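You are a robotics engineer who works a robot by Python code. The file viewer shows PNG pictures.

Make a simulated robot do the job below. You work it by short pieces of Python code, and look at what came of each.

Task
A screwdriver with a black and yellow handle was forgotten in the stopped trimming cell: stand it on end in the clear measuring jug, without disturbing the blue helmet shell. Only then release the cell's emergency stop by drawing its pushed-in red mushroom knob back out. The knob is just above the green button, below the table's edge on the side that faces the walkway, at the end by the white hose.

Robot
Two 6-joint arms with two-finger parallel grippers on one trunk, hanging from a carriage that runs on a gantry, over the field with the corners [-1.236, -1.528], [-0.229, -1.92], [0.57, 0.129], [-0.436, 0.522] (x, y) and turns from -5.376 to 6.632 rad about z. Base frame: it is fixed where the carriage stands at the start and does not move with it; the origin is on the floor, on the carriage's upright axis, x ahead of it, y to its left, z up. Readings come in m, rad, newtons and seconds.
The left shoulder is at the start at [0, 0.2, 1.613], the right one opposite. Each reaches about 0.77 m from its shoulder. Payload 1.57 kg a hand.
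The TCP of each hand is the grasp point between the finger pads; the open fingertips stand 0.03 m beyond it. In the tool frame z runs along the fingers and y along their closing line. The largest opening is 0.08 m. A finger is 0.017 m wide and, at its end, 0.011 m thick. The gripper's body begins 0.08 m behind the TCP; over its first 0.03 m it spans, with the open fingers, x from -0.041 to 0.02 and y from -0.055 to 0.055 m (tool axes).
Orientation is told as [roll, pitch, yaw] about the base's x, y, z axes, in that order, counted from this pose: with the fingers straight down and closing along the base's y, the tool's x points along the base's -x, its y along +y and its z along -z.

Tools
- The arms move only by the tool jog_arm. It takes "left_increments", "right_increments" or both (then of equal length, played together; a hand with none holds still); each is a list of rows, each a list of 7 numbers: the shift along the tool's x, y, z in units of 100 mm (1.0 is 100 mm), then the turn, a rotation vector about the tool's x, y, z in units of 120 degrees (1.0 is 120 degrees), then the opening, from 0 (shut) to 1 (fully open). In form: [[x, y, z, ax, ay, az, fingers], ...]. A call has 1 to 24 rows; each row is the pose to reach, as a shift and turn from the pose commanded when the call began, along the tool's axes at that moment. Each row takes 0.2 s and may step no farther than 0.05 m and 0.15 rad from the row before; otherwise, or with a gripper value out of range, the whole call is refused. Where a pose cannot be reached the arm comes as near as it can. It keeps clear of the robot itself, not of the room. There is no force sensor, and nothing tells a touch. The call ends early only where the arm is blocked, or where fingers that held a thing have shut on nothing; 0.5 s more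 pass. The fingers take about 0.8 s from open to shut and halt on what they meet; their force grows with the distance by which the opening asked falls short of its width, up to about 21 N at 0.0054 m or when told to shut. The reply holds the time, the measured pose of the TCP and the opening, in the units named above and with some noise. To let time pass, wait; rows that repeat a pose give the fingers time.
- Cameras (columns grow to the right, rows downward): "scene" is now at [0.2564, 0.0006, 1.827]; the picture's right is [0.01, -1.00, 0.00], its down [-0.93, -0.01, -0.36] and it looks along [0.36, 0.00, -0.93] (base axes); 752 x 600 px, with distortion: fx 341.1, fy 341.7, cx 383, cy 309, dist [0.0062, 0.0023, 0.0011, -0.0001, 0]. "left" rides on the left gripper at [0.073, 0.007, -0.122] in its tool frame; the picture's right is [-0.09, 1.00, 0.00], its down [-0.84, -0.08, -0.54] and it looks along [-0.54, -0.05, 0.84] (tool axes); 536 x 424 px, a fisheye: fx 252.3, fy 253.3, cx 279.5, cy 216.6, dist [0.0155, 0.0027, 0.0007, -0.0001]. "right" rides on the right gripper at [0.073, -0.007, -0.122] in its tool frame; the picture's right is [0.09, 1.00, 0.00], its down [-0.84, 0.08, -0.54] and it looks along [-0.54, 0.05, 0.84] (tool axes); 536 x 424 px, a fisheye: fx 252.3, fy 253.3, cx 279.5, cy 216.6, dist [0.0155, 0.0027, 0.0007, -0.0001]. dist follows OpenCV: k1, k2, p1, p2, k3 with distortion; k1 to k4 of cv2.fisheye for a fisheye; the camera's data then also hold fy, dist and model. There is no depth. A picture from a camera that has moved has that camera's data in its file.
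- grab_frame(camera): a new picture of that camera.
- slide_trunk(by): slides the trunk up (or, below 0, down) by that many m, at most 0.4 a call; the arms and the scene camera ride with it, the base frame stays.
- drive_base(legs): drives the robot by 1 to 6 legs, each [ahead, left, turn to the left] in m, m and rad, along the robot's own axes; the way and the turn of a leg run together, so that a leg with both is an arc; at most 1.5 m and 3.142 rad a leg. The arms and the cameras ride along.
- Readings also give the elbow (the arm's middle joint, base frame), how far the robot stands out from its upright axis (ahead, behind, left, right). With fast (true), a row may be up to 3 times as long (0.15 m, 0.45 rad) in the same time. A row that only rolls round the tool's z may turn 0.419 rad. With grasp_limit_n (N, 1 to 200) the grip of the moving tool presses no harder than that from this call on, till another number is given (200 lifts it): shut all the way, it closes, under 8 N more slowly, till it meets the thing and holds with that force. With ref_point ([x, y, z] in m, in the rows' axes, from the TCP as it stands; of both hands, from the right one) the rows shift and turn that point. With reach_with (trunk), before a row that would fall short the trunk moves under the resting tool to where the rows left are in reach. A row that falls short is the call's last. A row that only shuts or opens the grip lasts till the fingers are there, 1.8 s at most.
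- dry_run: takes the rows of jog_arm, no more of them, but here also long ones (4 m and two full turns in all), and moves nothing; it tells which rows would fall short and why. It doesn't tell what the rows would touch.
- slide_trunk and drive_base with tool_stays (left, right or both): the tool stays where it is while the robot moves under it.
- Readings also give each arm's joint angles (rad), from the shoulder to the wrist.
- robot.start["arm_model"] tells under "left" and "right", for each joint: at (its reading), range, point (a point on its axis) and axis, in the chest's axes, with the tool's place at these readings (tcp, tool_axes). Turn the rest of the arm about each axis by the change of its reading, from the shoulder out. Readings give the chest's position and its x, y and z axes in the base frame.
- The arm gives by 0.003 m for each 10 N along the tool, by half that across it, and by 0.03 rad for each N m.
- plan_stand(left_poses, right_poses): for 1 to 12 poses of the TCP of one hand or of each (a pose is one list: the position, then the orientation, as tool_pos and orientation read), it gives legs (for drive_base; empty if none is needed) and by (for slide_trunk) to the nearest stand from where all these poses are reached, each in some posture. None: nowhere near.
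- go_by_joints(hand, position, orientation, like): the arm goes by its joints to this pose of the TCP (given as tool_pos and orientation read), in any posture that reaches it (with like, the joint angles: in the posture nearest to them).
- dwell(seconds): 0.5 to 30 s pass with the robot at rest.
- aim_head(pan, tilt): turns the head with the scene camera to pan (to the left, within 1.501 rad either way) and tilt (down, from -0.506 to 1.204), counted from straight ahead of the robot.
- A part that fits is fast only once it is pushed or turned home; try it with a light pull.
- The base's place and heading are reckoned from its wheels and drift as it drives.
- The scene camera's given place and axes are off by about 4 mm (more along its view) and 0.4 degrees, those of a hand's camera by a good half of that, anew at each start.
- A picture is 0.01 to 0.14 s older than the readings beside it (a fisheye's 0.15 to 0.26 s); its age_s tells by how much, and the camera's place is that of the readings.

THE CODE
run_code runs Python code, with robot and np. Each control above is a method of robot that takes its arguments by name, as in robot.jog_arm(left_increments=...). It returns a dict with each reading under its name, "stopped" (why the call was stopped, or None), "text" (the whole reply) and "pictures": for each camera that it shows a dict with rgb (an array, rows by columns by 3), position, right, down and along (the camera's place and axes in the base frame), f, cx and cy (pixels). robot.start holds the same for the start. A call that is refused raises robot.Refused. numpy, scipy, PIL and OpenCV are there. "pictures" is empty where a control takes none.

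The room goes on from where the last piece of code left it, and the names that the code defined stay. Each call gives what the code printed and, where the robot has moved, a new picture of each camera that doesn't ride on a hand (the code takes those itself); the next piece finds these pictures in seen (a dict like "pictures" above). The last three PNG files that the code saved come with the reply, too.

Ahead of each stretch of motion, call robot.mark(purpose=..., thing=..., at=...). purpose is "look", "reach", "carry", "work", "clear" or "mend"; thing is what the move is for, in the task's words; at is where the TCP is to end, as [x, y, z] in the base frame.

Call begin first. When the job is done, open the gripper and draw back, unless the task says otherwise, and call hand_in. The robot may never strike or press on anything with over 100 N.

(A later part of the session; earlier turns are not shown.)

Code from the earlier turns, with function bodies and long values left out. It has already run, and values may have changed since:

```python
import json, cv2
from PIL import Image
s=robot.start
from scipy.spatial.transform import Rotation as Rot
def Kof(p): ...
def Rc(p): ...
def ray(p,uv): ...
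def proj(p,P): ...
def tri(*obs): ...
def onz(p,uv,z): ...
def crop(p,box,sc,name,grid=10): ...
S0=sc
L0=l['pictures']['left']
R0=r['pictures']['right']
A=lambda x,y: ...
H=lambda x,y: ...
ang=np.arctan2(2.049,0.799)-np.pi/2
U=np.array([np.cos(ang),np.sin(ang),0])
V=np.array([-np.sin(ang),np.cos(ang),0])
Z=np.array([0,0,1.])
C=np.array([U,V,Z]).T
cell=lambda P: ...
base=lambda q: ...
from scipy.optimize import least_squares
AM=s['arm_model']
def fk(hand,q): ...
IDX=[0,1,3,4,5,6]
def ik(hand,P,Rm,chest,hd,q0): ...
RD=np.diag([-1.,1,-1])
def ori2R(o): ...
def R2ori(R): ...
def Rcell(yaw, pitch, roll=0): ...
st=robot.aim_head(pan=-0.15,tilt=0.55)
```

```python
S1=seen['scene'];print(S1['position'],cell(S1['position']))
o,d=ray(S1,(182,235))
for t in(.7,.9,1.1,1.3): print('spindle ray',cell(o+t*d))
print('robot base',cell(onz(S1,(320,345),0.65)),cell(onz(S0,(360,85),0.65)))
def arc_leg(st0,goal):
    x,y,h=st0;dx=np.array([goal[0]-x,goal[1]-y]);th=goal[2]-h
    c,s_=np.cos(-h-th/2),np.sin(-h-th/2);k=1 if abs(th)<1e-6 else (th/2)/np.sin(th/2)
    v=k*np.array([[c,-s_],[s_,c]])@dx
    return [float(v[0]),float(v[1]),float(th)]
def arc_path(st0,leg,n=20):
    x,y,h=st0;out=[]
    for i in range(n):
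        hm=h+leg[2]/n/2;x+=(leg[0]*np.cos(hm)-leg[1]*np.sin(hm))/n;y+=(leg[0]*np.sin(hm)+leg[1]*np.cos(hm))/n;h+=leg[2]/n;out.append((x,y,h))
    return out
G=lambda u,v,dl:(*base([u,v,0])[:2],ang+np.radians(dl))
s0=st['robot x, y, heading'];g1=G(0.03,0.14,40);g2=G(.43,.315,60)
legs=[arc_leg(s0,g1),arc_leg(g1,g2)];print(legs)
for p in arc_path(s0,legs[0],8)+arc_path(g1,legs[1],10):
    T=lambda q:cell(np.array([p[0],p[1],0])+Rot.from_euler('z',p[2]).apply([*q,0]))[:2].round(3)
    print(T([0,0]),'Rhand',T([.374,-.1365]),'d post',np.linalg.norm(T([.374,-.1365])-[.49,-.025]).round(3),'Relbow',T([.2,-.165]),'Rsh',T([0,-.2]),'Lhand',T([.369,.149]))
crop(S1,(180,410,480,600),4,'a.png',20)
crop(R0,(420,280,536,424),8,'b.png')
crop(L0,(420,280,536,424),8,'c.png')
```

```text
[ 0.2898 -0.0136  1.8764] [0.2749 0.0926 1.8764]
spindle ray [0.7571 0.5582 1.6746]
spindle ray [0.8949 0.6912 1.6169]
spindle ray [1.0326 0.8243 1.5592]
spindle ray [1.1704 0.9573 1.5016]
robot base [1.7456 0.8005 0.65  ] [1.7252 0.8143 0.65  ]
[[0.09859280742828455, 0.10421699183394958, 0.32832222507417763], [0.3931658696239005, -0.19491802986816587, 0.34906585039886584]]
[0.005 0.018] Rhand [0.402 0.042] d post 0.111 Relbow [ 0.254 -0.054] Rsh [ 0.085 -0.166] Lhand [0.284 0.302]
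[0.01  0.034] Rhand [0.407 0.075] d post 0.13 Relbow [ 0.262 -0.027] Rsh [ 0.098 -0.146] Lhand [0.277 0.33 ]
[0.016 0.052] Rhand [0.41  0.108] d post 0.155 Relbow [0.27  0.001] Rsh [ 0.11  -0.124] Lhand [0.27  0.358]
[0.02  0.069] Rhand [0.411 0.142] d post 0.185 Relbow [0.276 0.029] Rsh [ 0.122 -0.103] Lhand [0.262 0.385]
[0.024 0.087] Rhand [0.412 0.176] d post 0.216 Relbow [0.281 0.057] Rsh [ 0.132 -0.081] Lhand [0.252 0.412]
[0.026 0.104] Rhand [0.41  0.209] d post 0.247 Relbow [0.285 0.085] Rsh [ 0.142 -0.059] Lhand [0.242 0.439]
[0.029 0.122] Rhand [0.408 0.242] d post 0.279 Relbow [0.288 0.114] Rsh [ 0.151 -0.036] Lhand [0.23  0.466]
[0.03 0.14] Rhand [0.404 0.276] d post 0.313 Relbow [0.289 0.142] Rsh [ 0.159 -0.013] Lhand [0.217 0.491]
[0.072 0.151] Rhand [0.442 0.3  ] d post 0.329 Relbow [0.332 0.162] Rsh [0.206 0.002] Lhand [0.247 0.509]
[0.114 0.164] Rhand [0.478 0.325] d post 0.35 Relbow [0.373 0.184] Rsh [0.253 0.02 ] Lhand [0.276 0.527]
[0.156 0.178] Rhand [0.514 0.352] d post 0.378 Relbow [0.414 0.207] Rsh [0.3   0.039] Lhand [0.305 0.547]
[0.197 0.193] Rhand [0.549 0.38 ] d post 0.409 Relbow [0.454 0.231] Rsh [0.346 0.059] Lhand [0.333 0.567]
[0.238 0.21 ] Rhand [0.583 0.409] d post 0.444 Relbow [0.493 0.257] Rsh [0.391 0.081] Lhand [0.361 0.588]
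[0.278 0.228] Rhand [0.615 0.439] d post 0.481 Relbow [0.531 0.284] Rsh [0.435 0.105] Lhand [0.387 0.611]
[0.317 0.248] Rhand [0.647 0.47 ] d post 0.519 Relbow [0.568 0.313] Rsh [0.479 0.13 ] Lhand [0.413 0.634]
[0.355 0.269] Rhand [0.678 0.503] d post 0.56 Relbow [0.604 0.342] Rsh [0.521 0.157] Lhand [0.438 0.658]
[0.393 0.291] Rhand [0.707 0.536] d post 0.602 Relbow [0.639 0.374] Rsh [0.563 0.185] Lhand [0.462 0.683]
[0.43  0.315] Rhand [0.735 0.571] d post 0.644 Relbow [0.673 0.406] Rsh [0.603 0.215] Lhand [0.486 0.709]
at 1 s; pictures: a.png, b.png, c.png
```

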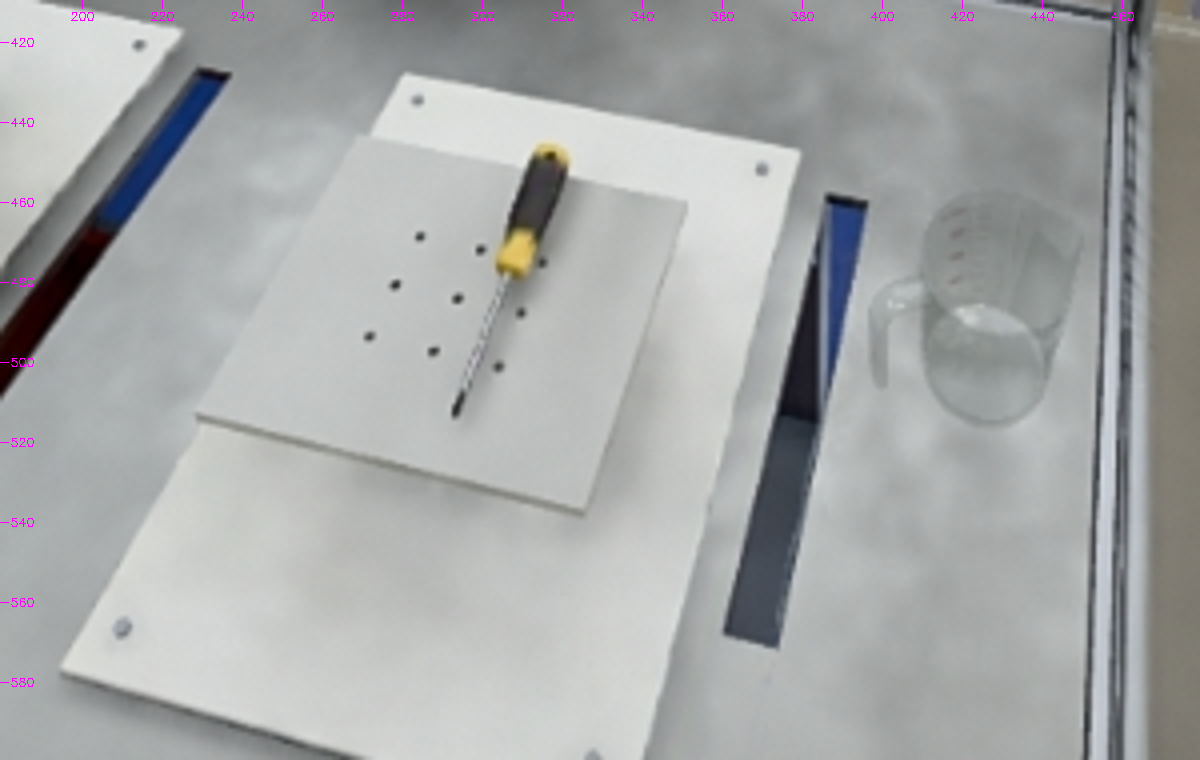

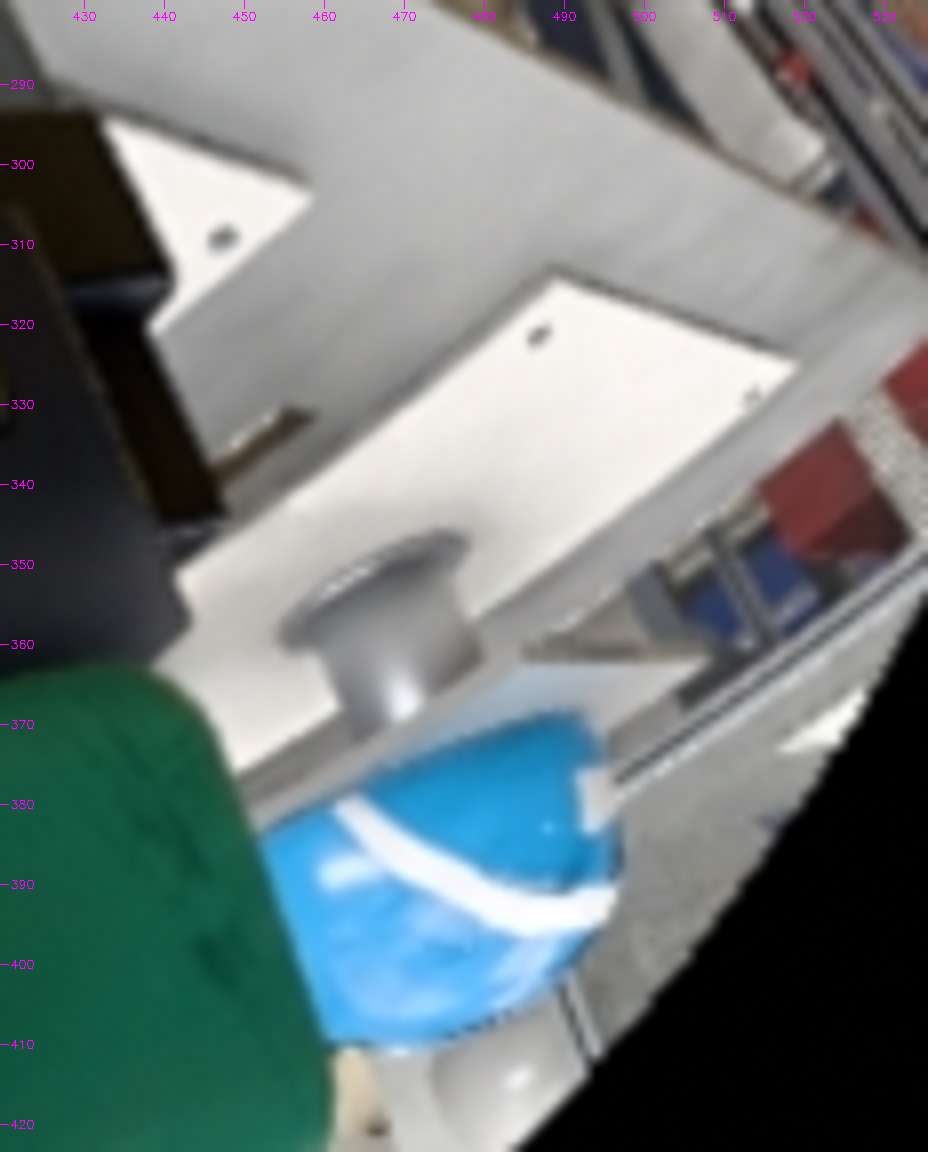

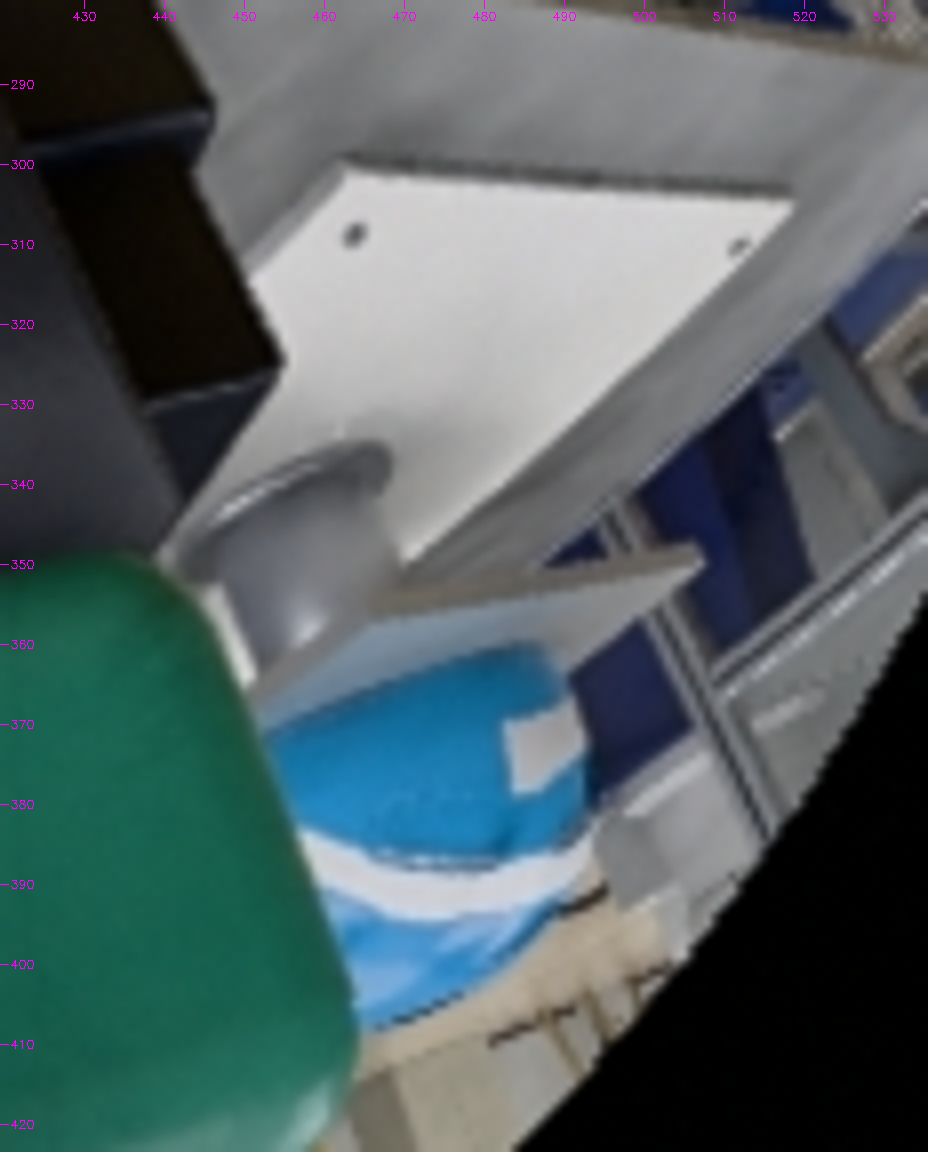

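```python
for t in (tri((S0,(182,203)),(L0,(466,357)),(R0,(485,362))),tri((S0,(115,175)),(L0,(507,350)),(R0,(508,362)))): print(cell(t[0]),t[1])
B=lambda x,y:(180+x/4-.5,410+y/4-.5)
print('hole',cell(tri((S0,A(350,290)),(S1,B(457,298)))[0]),'screw',cell(tri((S0,A(90,493)),(S1,B(122,627)))[0]),cell(tri((S0,A(638,226)),(S1,B(762,169)))[0]))
g1=G(-0.005,0.17,44);g2=G(.43,.315,60)
legs=[arc_leg(s0,g1),arc_leg(g1,g2)];print(legs)
for p in [s0]+arc_path(s0,legs[0],8)+arc_path(g1,legs[1],8):
    T=lambda q:cell(np.array([p[0],p[1],0])+Rot.from_euler('z',p[2]).apply([*q,0]))[:2].round(3)
    print(T([0,0]),'Rhand corner',T([.416,-.19]),'Rsh',T([0,-.2]),np.linalg.norm(T([0,-.2])-[.49,-.025]).round(3))
```

```text
[0.6886 0.9874 0.8889] [0.0124, 0.0108, 0.0032]
[0.6931 1.2706 0.8905] [0.0027, 0.0071, 0.0046]
hole [0.7957 0.4793 0.9026] screw [0.5856 0.6321 0.8151] [1.0333 0.3101 0.7816]
[[0.08897092086264126, 0.1453482163407187, 0.3981353951539508], [0.3833185863875289, -0.25433937153649383, 0.27925268031909267]]
[-0.002  0.001] Rhand corner [ 0.455 -0.026] Rsh [ 0.071 -0.186] 0.449
[0.002 0.022] Rhand corner [0.459 0.018] Rsh [ 0.083 -0.161] 0.429
[0.004 0.043] Rhand corner [0.461 0.062] Rsh [ 0.094 -0.135] 0.411
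[0.005 0.064] Rhand corner [0.46  0.106] Rsh [ 0.104 -0.109] 0.395
[0.005 0.086] Rhand corner [0.458 0.15 ] Rsh [ 0.113 -0.083] 0.381
[0.004 0.107] Rhand corner [0.453 0.193] Rsh [ 0.12  -0.056] 0.371
[0.002 0.128] Rhand corner [0.446 0.237] Rsh [ 0.126 -0.029] 0.364
[-0.001  0.149] Rhand corner [0.437 0.28 ] Rsh [ 0.131 -0.002] 0.36
[-0.005  0.17 ] Rhand corner [0.426 0.322] Rsh [0.134 0.026] 0.36
[0.051 0.181] Rhand corner [0.477 0.349] Rsh [0.195 0.042] 0.303
[0.107 0.195] Rhand corner [0.527 0.377] Rsh [0.256 0.061] 0.249
[0.163 0.21 ] Rhand corner [0.576 0.407] Rsh [0.316 0.082] 0.204
[0.218 0.227] Rhand corner [0.623 0.438] Rsh [0.375 0.104] 0.173
[0.272 0.246] Rhand corner [0.67  0.471] Rsh [0.434 0.129] 0.164
[0.325 0.267] Rhand corner [0.716 0.506] Rsh [0.491 0.156] 0.181
[0.378 0.29 ] Rhand corner [0.76  0.542] Rsh [0.548 0.184] 0.217
[0.43  0.315] Rhand corner [0.803 0.58 ] Rsh [0.603 0.215] 0.265
at 1 s; pictures: none, as the robot has not moved
```

```python
g1=G(-0.025,0.18,44);g2=G(.43,.315,60)
legs=[arc_leg(s0,g1),arc_leg(g1,g2)]
robot.mark(purpose="reach",thing="screwdriver",at=base([.89,.455,.915]).tolist())
st=robot.drive_base(legs=legs);print(st['stopped'])
st=robot.aim_head(pan=-0.95,tilt=1.2)
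print(st['text'])
def hc(name='right'):
    return robot.grab_frame(camera=name)['pictures'][name]
R1=hc();Image.fromarray(R1['rgb']).resize((1072,848),Image.BICUBIC).save('r.png')
```

```text
None
time: 7.1
left_tool_pos: [0.7083, 0.4844, 0.9985]
left_orientation: [0.0, 0.002, 0.679]
left_gripper_width: 0.08
left_joint angles: [-0.136, 0.747, 0.0, 0.04, 0.0, -0.791, 0.136]
left_elbow: [0.5866, 0.4134, 1.4114]
right_tool_pos: [0.8904, 0.2642, 1.0001]
right_orientation: [-0.001, 0.0, 0.679]
right_gripper_width: 0.0801
right_joint angles: [-0.166, 0.627, 0.0, 0.333, 0.0, -0.96, 0.166]
right_elbow: [0.7744, 0.1367, 1.3883]
trunk travel left (down, up): [-0.612, 0.024]
robot x, y, heading: [0.5152, 0.1384, 0.679]
stands out: [0.416, 0.094, 0.271, 0.272]
chest position: [0.5153, 0.1365, 1.6132]
chest axes: [[0.7786, 0.6275, 0.0], [-0.6275, 0.7786, 0.0], [0.0, 0.0, 1.0]]
head pan, tilt: [-0.948, 1.199]
at 7 s; pictures: scene, r.png
```

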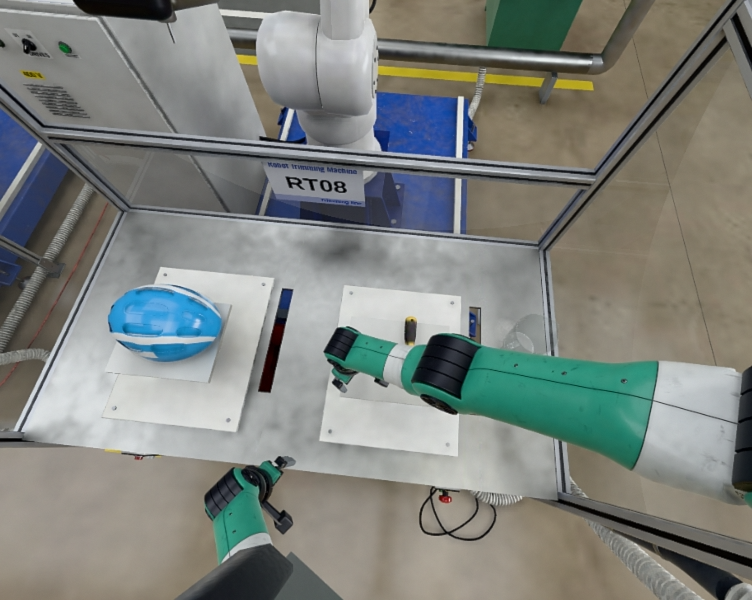

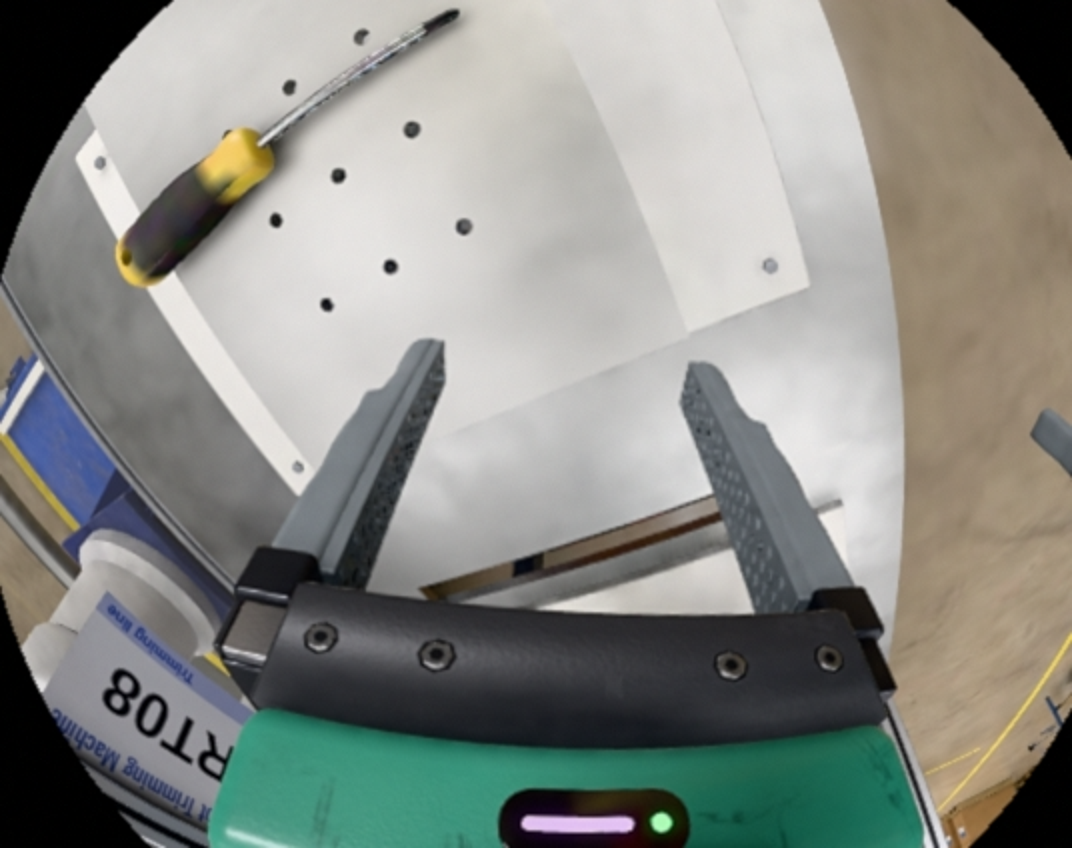

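```python
S2=seen['scene'];print(cell(S2['position']),cell(R1['position']))
holesS0=[(273,308),(295,270),(316,232),(329,328),(350,290),(371,251),(387,348),(408,309)]
holesR1=[(464,227),(390,267),(327,305),(412,130),(338,176),(276,220),(361,37),(290,88)]
for a,b in zip(holesS0,holesR1):
    t=tri((S0,A(*a)),(R1,H(*b)));print(cell(t[0]),t[1],cell(onz(R1,H(*b),.888)))
for nm,a,b in(('tip',(349,379),(459,13)),('collar',(395,277),(260,143)),('hanghole',(439,176),(127,257))):
    t=tri((S0,A(*a)),(R1,H(*b)));print(nm,cell(t[0]),t[1])
for nm,a,b,c in(('FL',(90,493),(770,266),(331,432)),('BL',(309,117),(298,467),(352,293)),('BR',(638,226),(100,163),(452,302))):
    t=tri((S0,A(*a)),(R1,H(*b)),(S2,c));print(nm,cell(t[0]),t[1],cell(tri((R1,H(*b)),(S2,c))[0]))
crop(S2,(300,270,570,520),4,'a.png',20)
```

```text
[0.5853 0.4938 1.8271] [0.7041 0.5036 1.1222]
[0.7508 0.5194 0.9177] [0.0025, 0.0025] [0.76   0.5198 0.888 ]
[0.7865 0.5179 0.9218] [0.0012, 0.0012] [0.8017 0.5198 0.888 ]
[0.8225 0.5174 0.9237] [0.0007, 0.0007] [0.8429 0.5199 0.888 ]
[0.7523 0.4729 0.9138] [0.0018, 0.0018] [0.7601 0.4681 0.888 ]
[0.7894 0.4725 0.9151] [0.001, 0.001] [0.8018 0.468  0.888 ]
[0.827 0.472 0.916] [0.0008, 0.0008] [0.8427 0.4678 0.888 ]
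[0.754  0.4247 0.9101] [0.0011, 0.0011] [0.7604 0.4159 0.888 ]
[0.7925 0.4245 0.9095] [0.0, 0.0] [0.8016 0.4165 0.888 ]
tip [0.7151 0.4388 0.9142] [0.0012, 0.0012]
collar [0.8092 0.4413 0.9232] [0.0011, 0.0011]
hanghole [0.8977 0.441  0.938 ] [0.0022, 0.0022]
FL [0.598  0.6441 0.7794] [0.0046, 0.0064, 0.002] [0.5966 0.645  0.7667]
BL [1.0387 0.6448 0.7756] [0.0055, 0.0062, 0.0017] [1.0471 0.6453 0.7625]
BR [1.0345 0.3078 0.7818] [0.0016, 0.0052, 0.0053] [1.0375 0.3058 0.7782]
at 7 s; pictures: a.png
```

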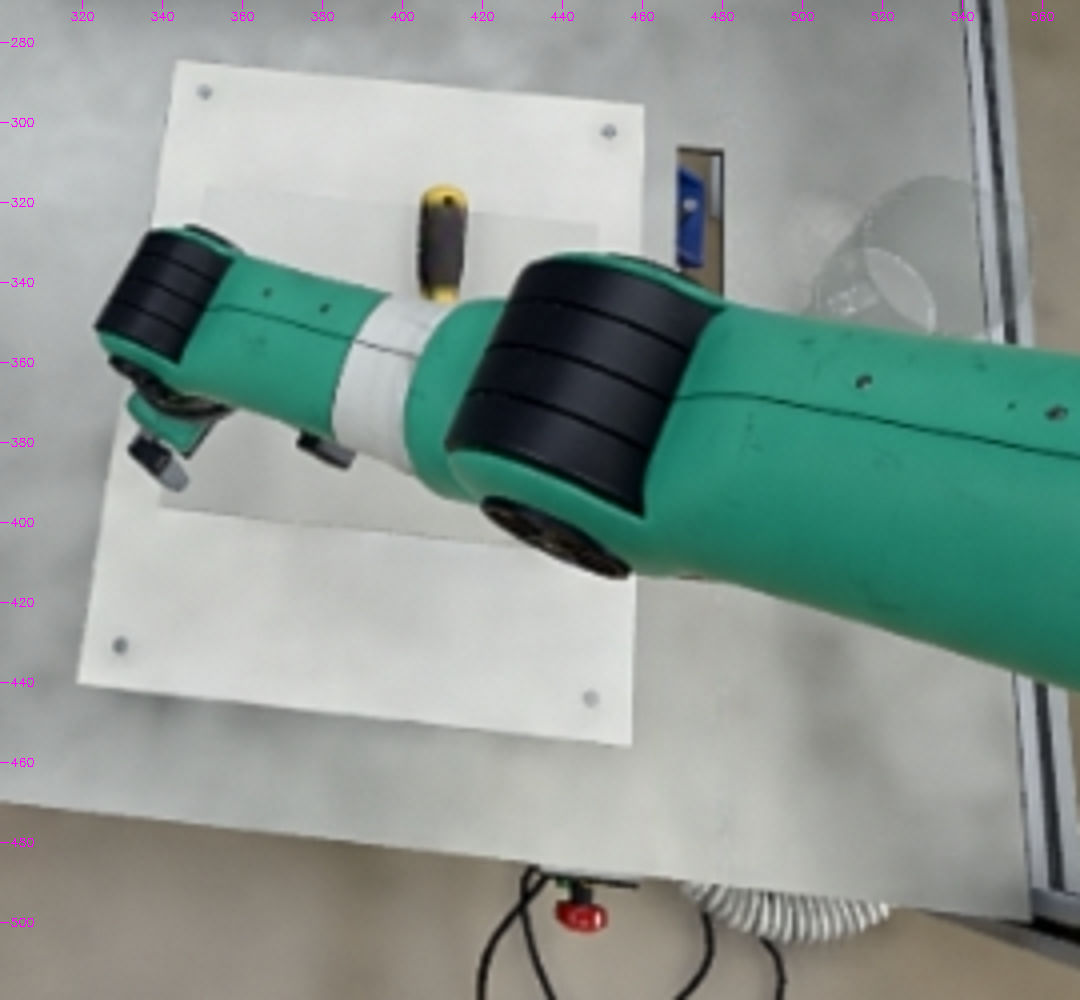

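```python
from scipy.spatial.transform import Slerp
def cur(st,h='right'): return np.array(st[h+'_tool_pos']),ori2R(st[h+'_orientation'])
def rows_of(poses,P0,R0_,g):
    out=[]
    for i,(P,R_) in enumerate(poses):
        gi=g[i] if hasattr(g,'__len__') else g
        out.append([*map(float,R0_.T@(P-P0)/.1),*map(float,Rot.from_matrix(R0_.T@R_).as_rotvec()/np.radians(120)),float(gi)])
    return out
def ease(n):
    t=np.arange(1,n+1)/n; return .5*t+.5*(3*t**2-2*t**3)
def line(P0,R0_,P1,R1_,n):
    sl=Slerp([0,1],Rot.from_matrix([R0_,R1_])); return [(P0+(P1-P0)*t,sl(min(t,1)).as_matrix()) for t in ease(n)]
def wfk(st,q,h='right'):
    Rh=Rot.from_euler('z',st['robot x, y, heading'][2]).as_matrix();a,b,pts=fk(h,q);return Rh@a+st['chest position'],Rh@b
def wik(st,P,R_,q0=None,dz=0,h='right'):
    return ik(h,P,R_,np.array(st['chest position'])+[0,0,dz],st['robot x, y, heading'][2],st[h+'_joint angles'] if q0 is None else q0)
def show(st):
    P,R_=cur(st);print('t',st['time'],'stopped',st['stopped'],'tcp cell',cell(P),'x',cell(R_[:,0]),'z',cell(R_[:,2]),'w',st['right_gripper_width'],'q',st['right_joint angles'],'chest',cell(st['chest position']),'left',cell(st['left_tool_pos']))
def steps(poses,P0,R0_):
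    ps=[(P0,R0_)]+poses
    return max(np.linalg.norm(b[0]-a[0]) for a,b in zip(ps,ps[1:])),max(Rot.from_matrix(a[1].T@b[1]).magnitude() for a,b in zip(ps,ps[1:]))
P0,Rr=cur(st);q0=np.array(st['right_joint angles'])
Pg=base([.878,.436,.984]);q1,e,_=wik(st,Pg,Rcell(0,0));print(q1,e)
poses=[wfk(st,q0+(q1-q0)*t) for t in ease(10)]
rows=rows_of(poses,P0,Rr,np.linspace(1,.8,10));print(steps(poses,P0,Rr),[cell(p[0])[2] for p in poses])
d=robot.dry_run(right_increments=rows);print(d)
```

```text
[ 3.73056319e-01  5.31162403e-01  0.00000000e+00  4.25100303e-01
  2.04480997e-05 -9.59930000e-01  6.77741197e-01] 0.0037455805100405043
(np.float64(0.024880626913257046), 0.1303010934053669) [np.float64(0.999), np.float64(0.9973), np.float64(0.9952), np.float64(0.9929), np.float64(0.9905), np.float64(0.9881), np.float64(0.9859), np.float64(0.9839), np.float64(0.9823), np.float64(0.9811)]
{'stopped': None, 'text': 'every row is in reach', 'every row is in reach': '', 'pictures': {}}
at 7 s; pictures: scene
```

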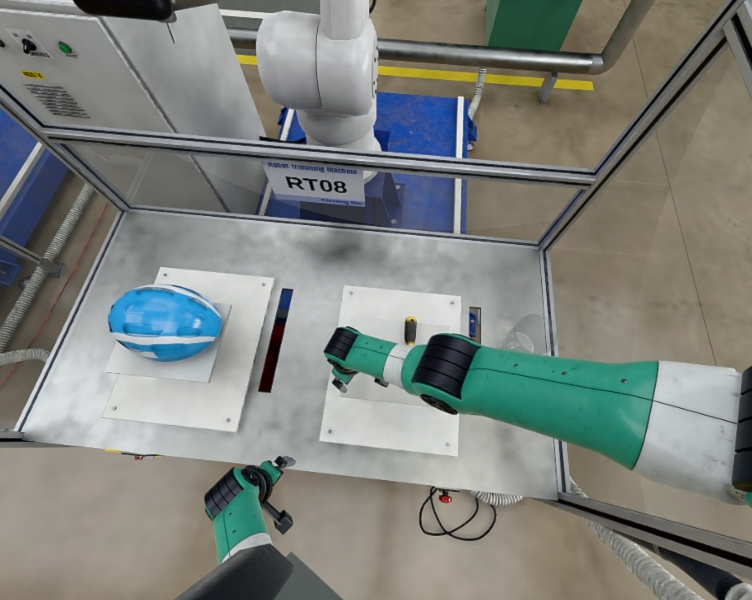

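```python
def spread(p,px,z):
    X=np.array([onz(p,a,z) for a in px]);return np.sqrt(((X-X.mean(0))**2).sum(1).mean())
zs=np.arange(.87,.93,.001)
zp=zs[np.argmin([abs(spread(S0,[A(*a) for a in holesS0],z)-spread(R1,[H(*a) for a in holesR1],z)) for z in zs])];print('plate z',zp)
assert zp<.905
robot.mark(purpose="reach",thing="screwdriver",at=base([.878,.436,.93]).tolist())
st=robot.jog_arm(right_increments=rows);show(st)
R2=hc();Image.fromarray(R2['rgb']).resize((1072,848),Image.BICUBIC).save('r.png')
```

```text
plate z 0.894
t 9.6 stopped None tcp cell [0.8792 0.4369 0.9814] x [-1.     -0.0018  0.001 ] z [-0.001  0.002 -1.   ] w 0.0642 q [0.375, 0.698, 0.0, 0.044, 0.003, -0.74, 0.67] chest [0.4306 0.3144 1.6133] left [0.484  0.7088 0.9985]
at 10 s; pictures: scene, r.png
```

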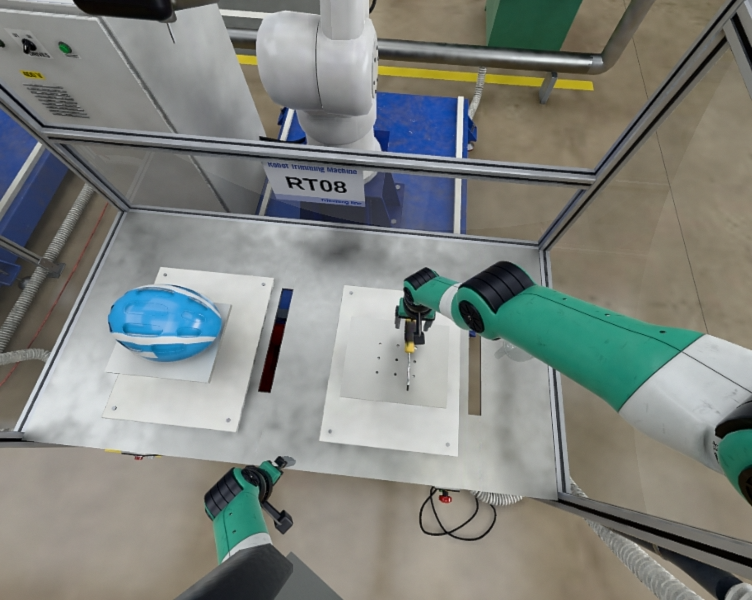

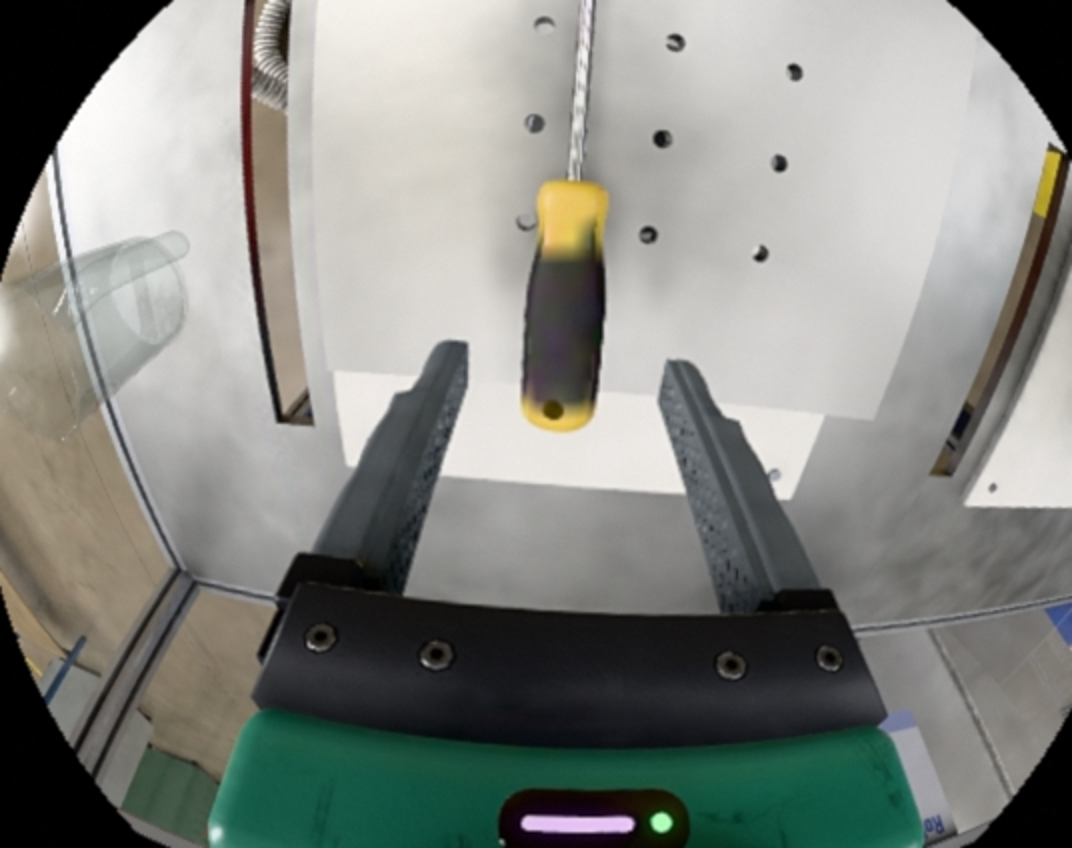

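```python
S3=seen['scene']
holesR2=[(794,72),(779,163),(760,253),(675,42),(662,138),(648,235),(544,25),(534,123)]
for a,b in zip(holesR1,holesR2):
    t=tri((R1,H(*a)),(R2,H(*b)));print(cell(t[0]),t[1])
for nm,a,b in(('collar',(260,143),(574,183)),('hang',(127,257),(553,410))):
    t=tri((R1,H(*a)),(R2,H(*b)));print(nm,cell(t[0]),t[1])
for nm,a in(('L',(524,335)),('R',(604,340)),('butt',(557,432)),('shaft',(587,2)),('collarL',(538,200)),('collarR',(608,203))): print(nm,cell(onz(R2,H(*a),.908)))
print('tip',[cell(onz(R1,H(459,13),z)) for z in(.895,.90,.905)])
print('BL screw',cell(tri((R1,H(298,467)),(R2,H(775,475)))[0]))
crop(R2,(0,90,140,240),8,'a.png')
crop(S3,(380,270,570,420),6,'b.png')
```

```text
[0.7593 0.5203 0.8936] [0.0011, 0.0011]
[0.7996 0.52   0.8947] [0.0009, 0.0009]
[0.8398 0.52   0.8944] [0.0007, 0.0007]
[0.7592 0.4698 0.8943] [0.001, 0.001]
[0.7994 0.4697 0.895 ] [0.0008, 0.0008]
[0.8397 0.4696 0.8944] [0.001, 0.001]
[0.7592 0.4197 0.8955] [0.0012, 0.0012]
[0.7992 0.4197 0.8947] [0.0009, 0.0009]
collar [0.8208 0.4365 0.9054] [0.0015, 0.0015]
hang [0.9079 0.4371 0.9258] [0.0007, 0.0007]
L [0.8845 0.4234 0.908 ]
R [0.8837 0.4564 0.908 ]
butt [0.9302 0.4411 0.908 ]
shaft [0.7523 0.4355 0.908 ]
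collarL [0.8292 0.4249 0.908 ]
collarR [0.8277 0.451  0.908 ]
tip [array([0.7172, 0.432 , 0.895 ]), array([0.7169, 0.4336, 0.9   ]), array([0.7166, 0.4351, 0.905 ])]
BL screw [1.042  0.6414 0.7716]
at 10 s; pictures: a.png, b.png
```

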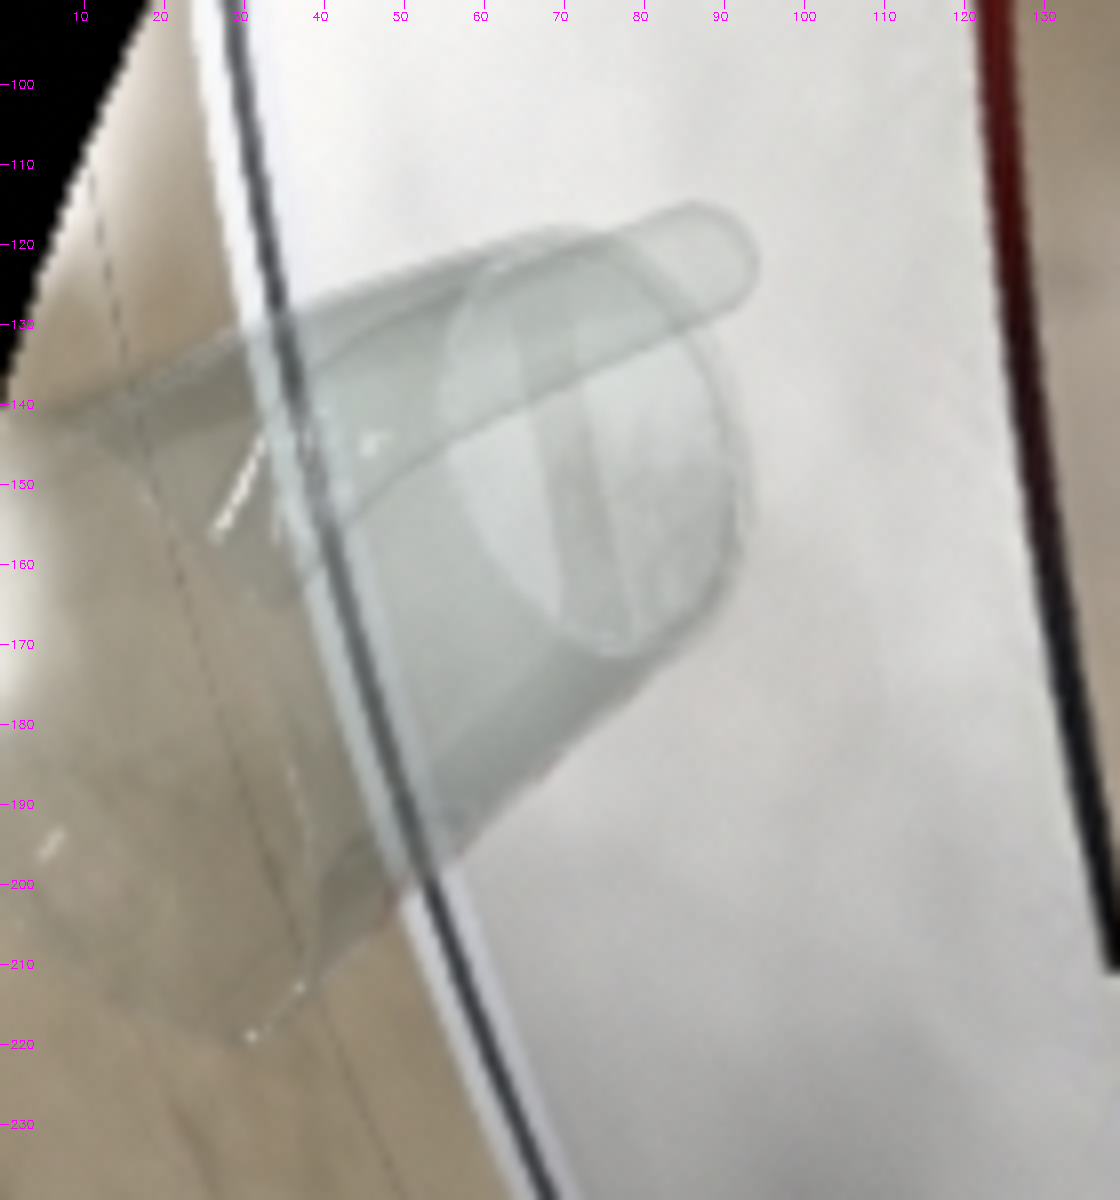

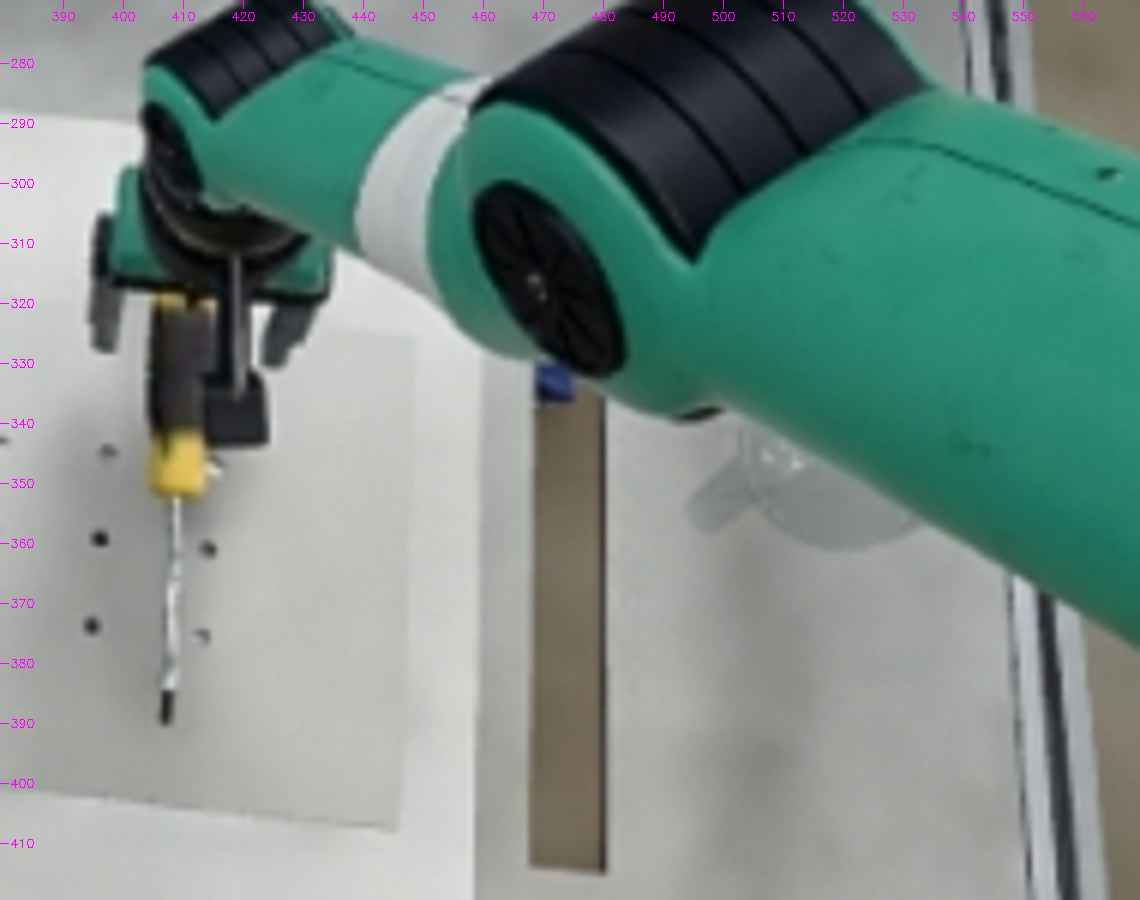

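```python
def circ_res(p,px,c,r_,z):
    return [np.linalg.norm((onz_f(p,a,z)@C)[:2]-c)-r_ for a in px]
def onz_f(p,uv,z):
    o,d=ray(p,uv); return o+d*(z-o[2])/d[2]
# table height from slot corners
for a,b in(((278,422),(480.3,307)),((314,426),(468.5,306))):
    t=tri((R2,H(*a)),(S2,b));print('slot',cell(t[0]),t[1])
rimR2=[(31,219),(37,213),(38,195),(36,186),(15,214),(3,203),(18,152),(8,143)]
rimS2=[(535,313.5),(525,316),(519,322),(515.5,335),(557,332),(555,345),(546,316)]
basR2=[(93,150),(91,163),(86,170),(90,135),(80,122),(68,118)]
basS3=[(502.5,345),(506,355),(512,359),(520,361),(530,358)]
for nm,a,b,c in(('rim',rimR2,rimS2,.89),('base',basR2,basS3,.76)):
    r_=least_squares(lambda x:circ_res(R2,a,x[:2],x[2],x[3])+circ_res(S2,b,x[:2],x[2],x[3]),[.91,.09,.05,c]);print(nm,r_.x.round(4),np.round(r_.fun,3))
def overlay(p,curves,name,box=None,sc=2):
    box=box or (0,0,p['rgb'].shape[1],p['rgb'].shape[0])
    im=Image.fromarray(p['rgb']).crop(box);a=np.array(im.resize((im.width*sc,im.height*sc),Image.BICUBIC))
    for P,col in curves:
        for x,y in proj(p,P):
            if abs(x)<5e3 and abs(y)<5e3: cv2.circle(a,(int((x-box[0]+.5)*sc),int((y-box[1]+.5)*sc)),2,col,-1)
    Image.fromarray(a).save(name)
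ring=lambda u,v,r_,z,n=24:np.array([base([u+r_*np.cos(t),v+r_*np.sin(t),z]) for t in np.linspace(0,2*np.pi,n,endpoint=False)])
crop(S2,(480,295,570,375),12,'a.png')
crop(S1,(385,445,465,525),12,'b.png')
```

```text
slot [1.0319 0.2127 0.7718] [0.0037, 0.0037]
slot [1.0278 0.253  0.7798] [0.0043, 0.0043]
rim [0.9127 0.0927 0.0577 0.9081] [-0.003 -0.002 -0.001 -0.001 -0.003  0.001  0.     0.001  0.003  0.001
 -0.001  0.003 -0.    -0.002  0.005]
base [0.9108 0.097  0.048  0.7742] [-0.001 -0.001  0.     0.001  0.001  0.     0.     0.001 -0.001 -0.002
  0.001]
at 10 s; pictures: a.png, b.png
```

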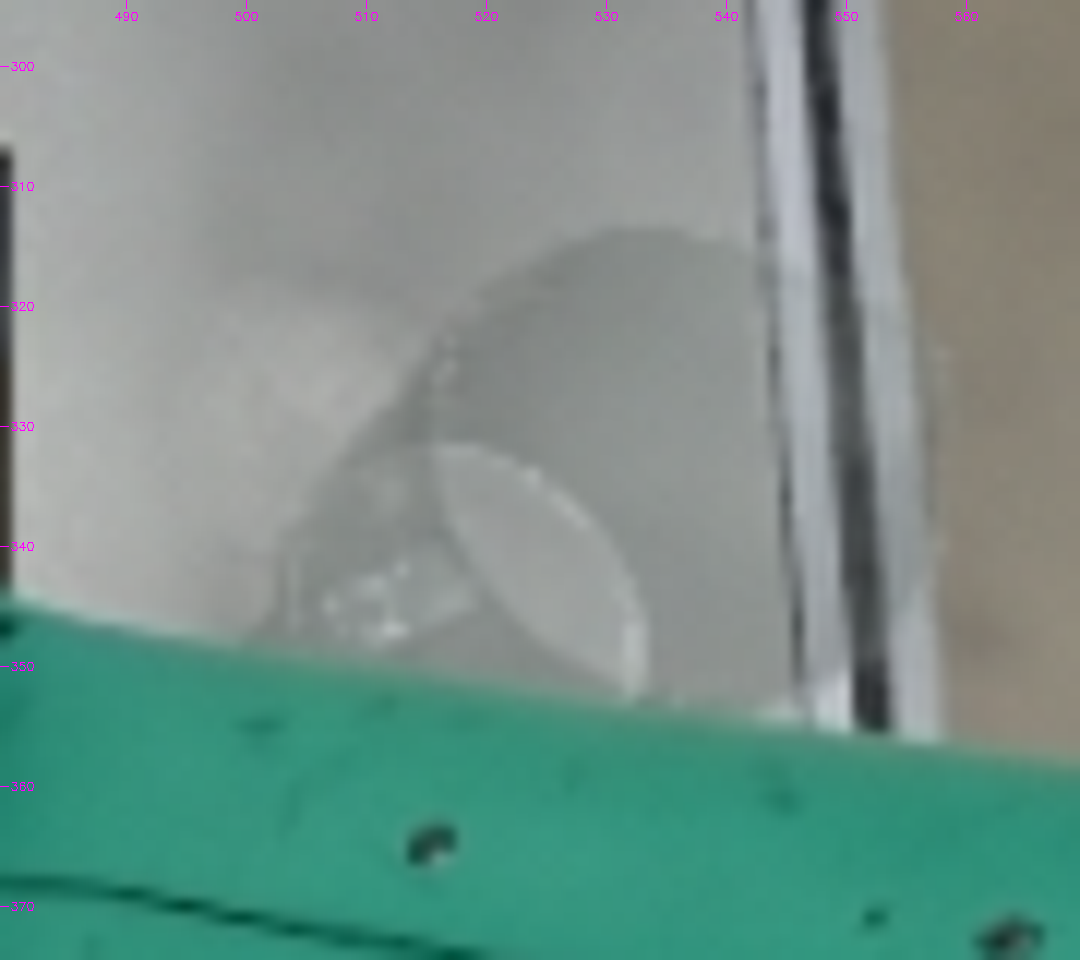

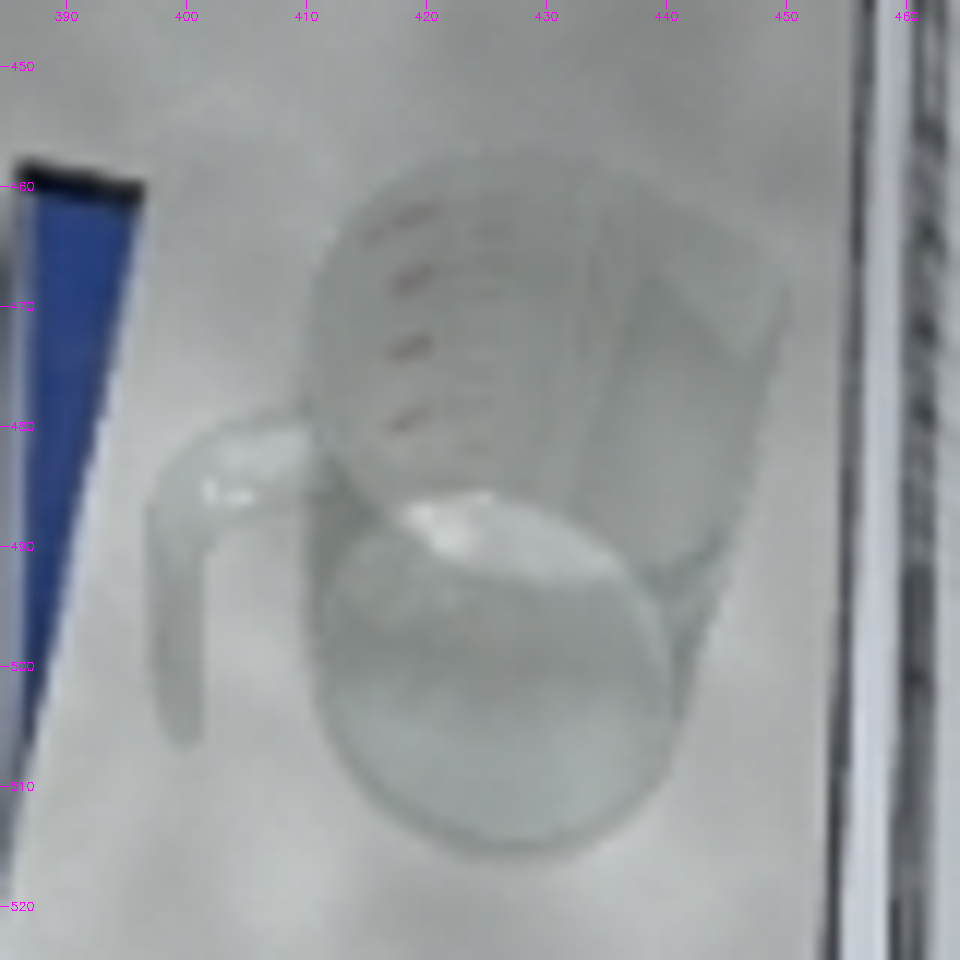

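```python
P0,Rr=cur(st)
Pg=base([.894,.4392,.9285]);Rg=Rcell(1.3,0)
poses=line(P0,Rr,Pg,Rg,5);rows=rows_of(poses,P0,Rr,.8)
print(robot.dry_run(right_increments=rows)['text'])
for dz in(-.055,-.06,-.065,-.07): print(dz,[np.round(x,4) for x in wik(st,Pg,Rg,dz=dz)[:2]])
```

```text
right hand would fall short: row 1, 2, 3, 4, 5 (row 1: the arm is stretched; short by 0.007 m and 0.0 rad; no clear posture reaches the last pose from here; with reach_with the robot looks for a place from which the rows are in reach)
-0.055 [array([ 0.3935,  0.6243,  0.    ,  0.2511,  0.    , -0.8701,  0.6346]), np.float64(0.0035)]
-0.06 [array([ 0.3935,  0.632 ,  0.    ,  0.2511,  0.    , -0.8828,  0.6346]), np.float64(0.0002)]
-0.065 [array([ 0.3935,  0.7332,  0.    ,  0.0349,  0.    , -0.7685,  0.6346]), np.float64(0.0003)]
-0.07 [array([ 0.3935,  0.741 ,  0.    ,  0.0349,  0.    , -0.7813,  0.6346]), np.float64(0.0036)]
at 10 s; pictures: scene
```

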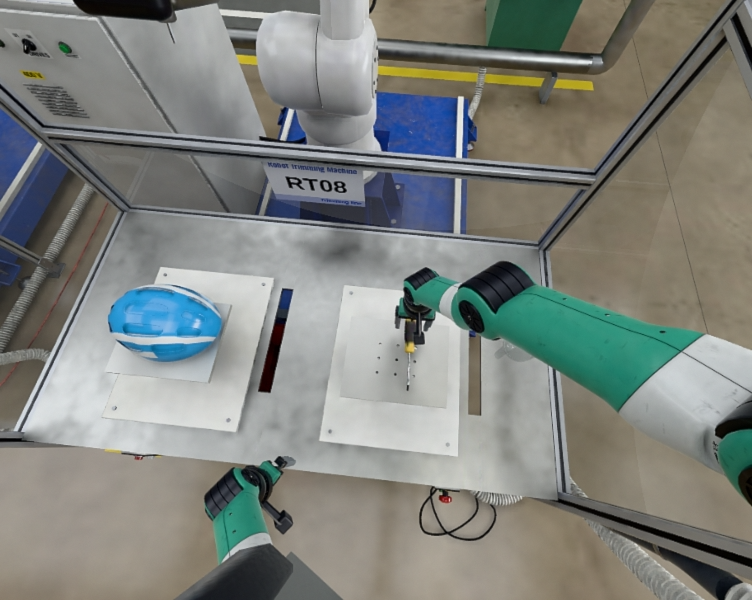

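```python
Pg=base([.893,.4392,.984]);Rg=Rcell(1.3,3)
print([np.round(x,4) for x in wik(st,Pg,Rg)[:2]])
rows=rows_of(line(P0,Rr,Pg,Rg,2),P0,Rr,.8)
d=robot.dry_run(right_increments=rows)['text'];print(d)
assert d.startswith('every')
robot.mark(purpose="reach",thing="screwdriver",at=base([.893,.4392,.929]).tolist())
st=robot.jog_arm(right_increments=rows);show(st)
st=robot.slide_trunk(by=float(.929-st['right_tool_pos'][2]));show(st)
R3=hc();Image.fromarray(R3['rgb']).resize((1072,848),Image.BICUBIC).save('r.png')
```

```text
[array([ 0.3722,  0.7053,  0.    ,  0.0382, -0.0494, -0.7026,  0.6929]), np.float64(0.0)]
every row is in reach
t 10.6 stopped None tcp cell [0.8954 0.4388 0.9832] x [-0.9987 -0.0158 -0.048 ] z [ 0.048  -0.0032 -0.9988] w 0.0642 q [0.375, 0.672, 0.0, 0.126, -0.045, -0.763, 0.689] chest [0.4305 0.3143 1.6132] left [0.4838 0.7086 0.9985]
t 11.8 stopped None tcp cell [0.8936 0.4397 0.9304] x [-0.9987 -0.0158 -0.048 ] z [ 0.048  -0.0032 -0.9988] w 0.0642 q [0.374, 0.675, 0.0, 0.122, -0.045, -0.761, 0.691] chest [0.431  0.3145 1.559 ] left [0.484  0.7089 0.9454]
at 12 s; pictures: scene, r.png
```

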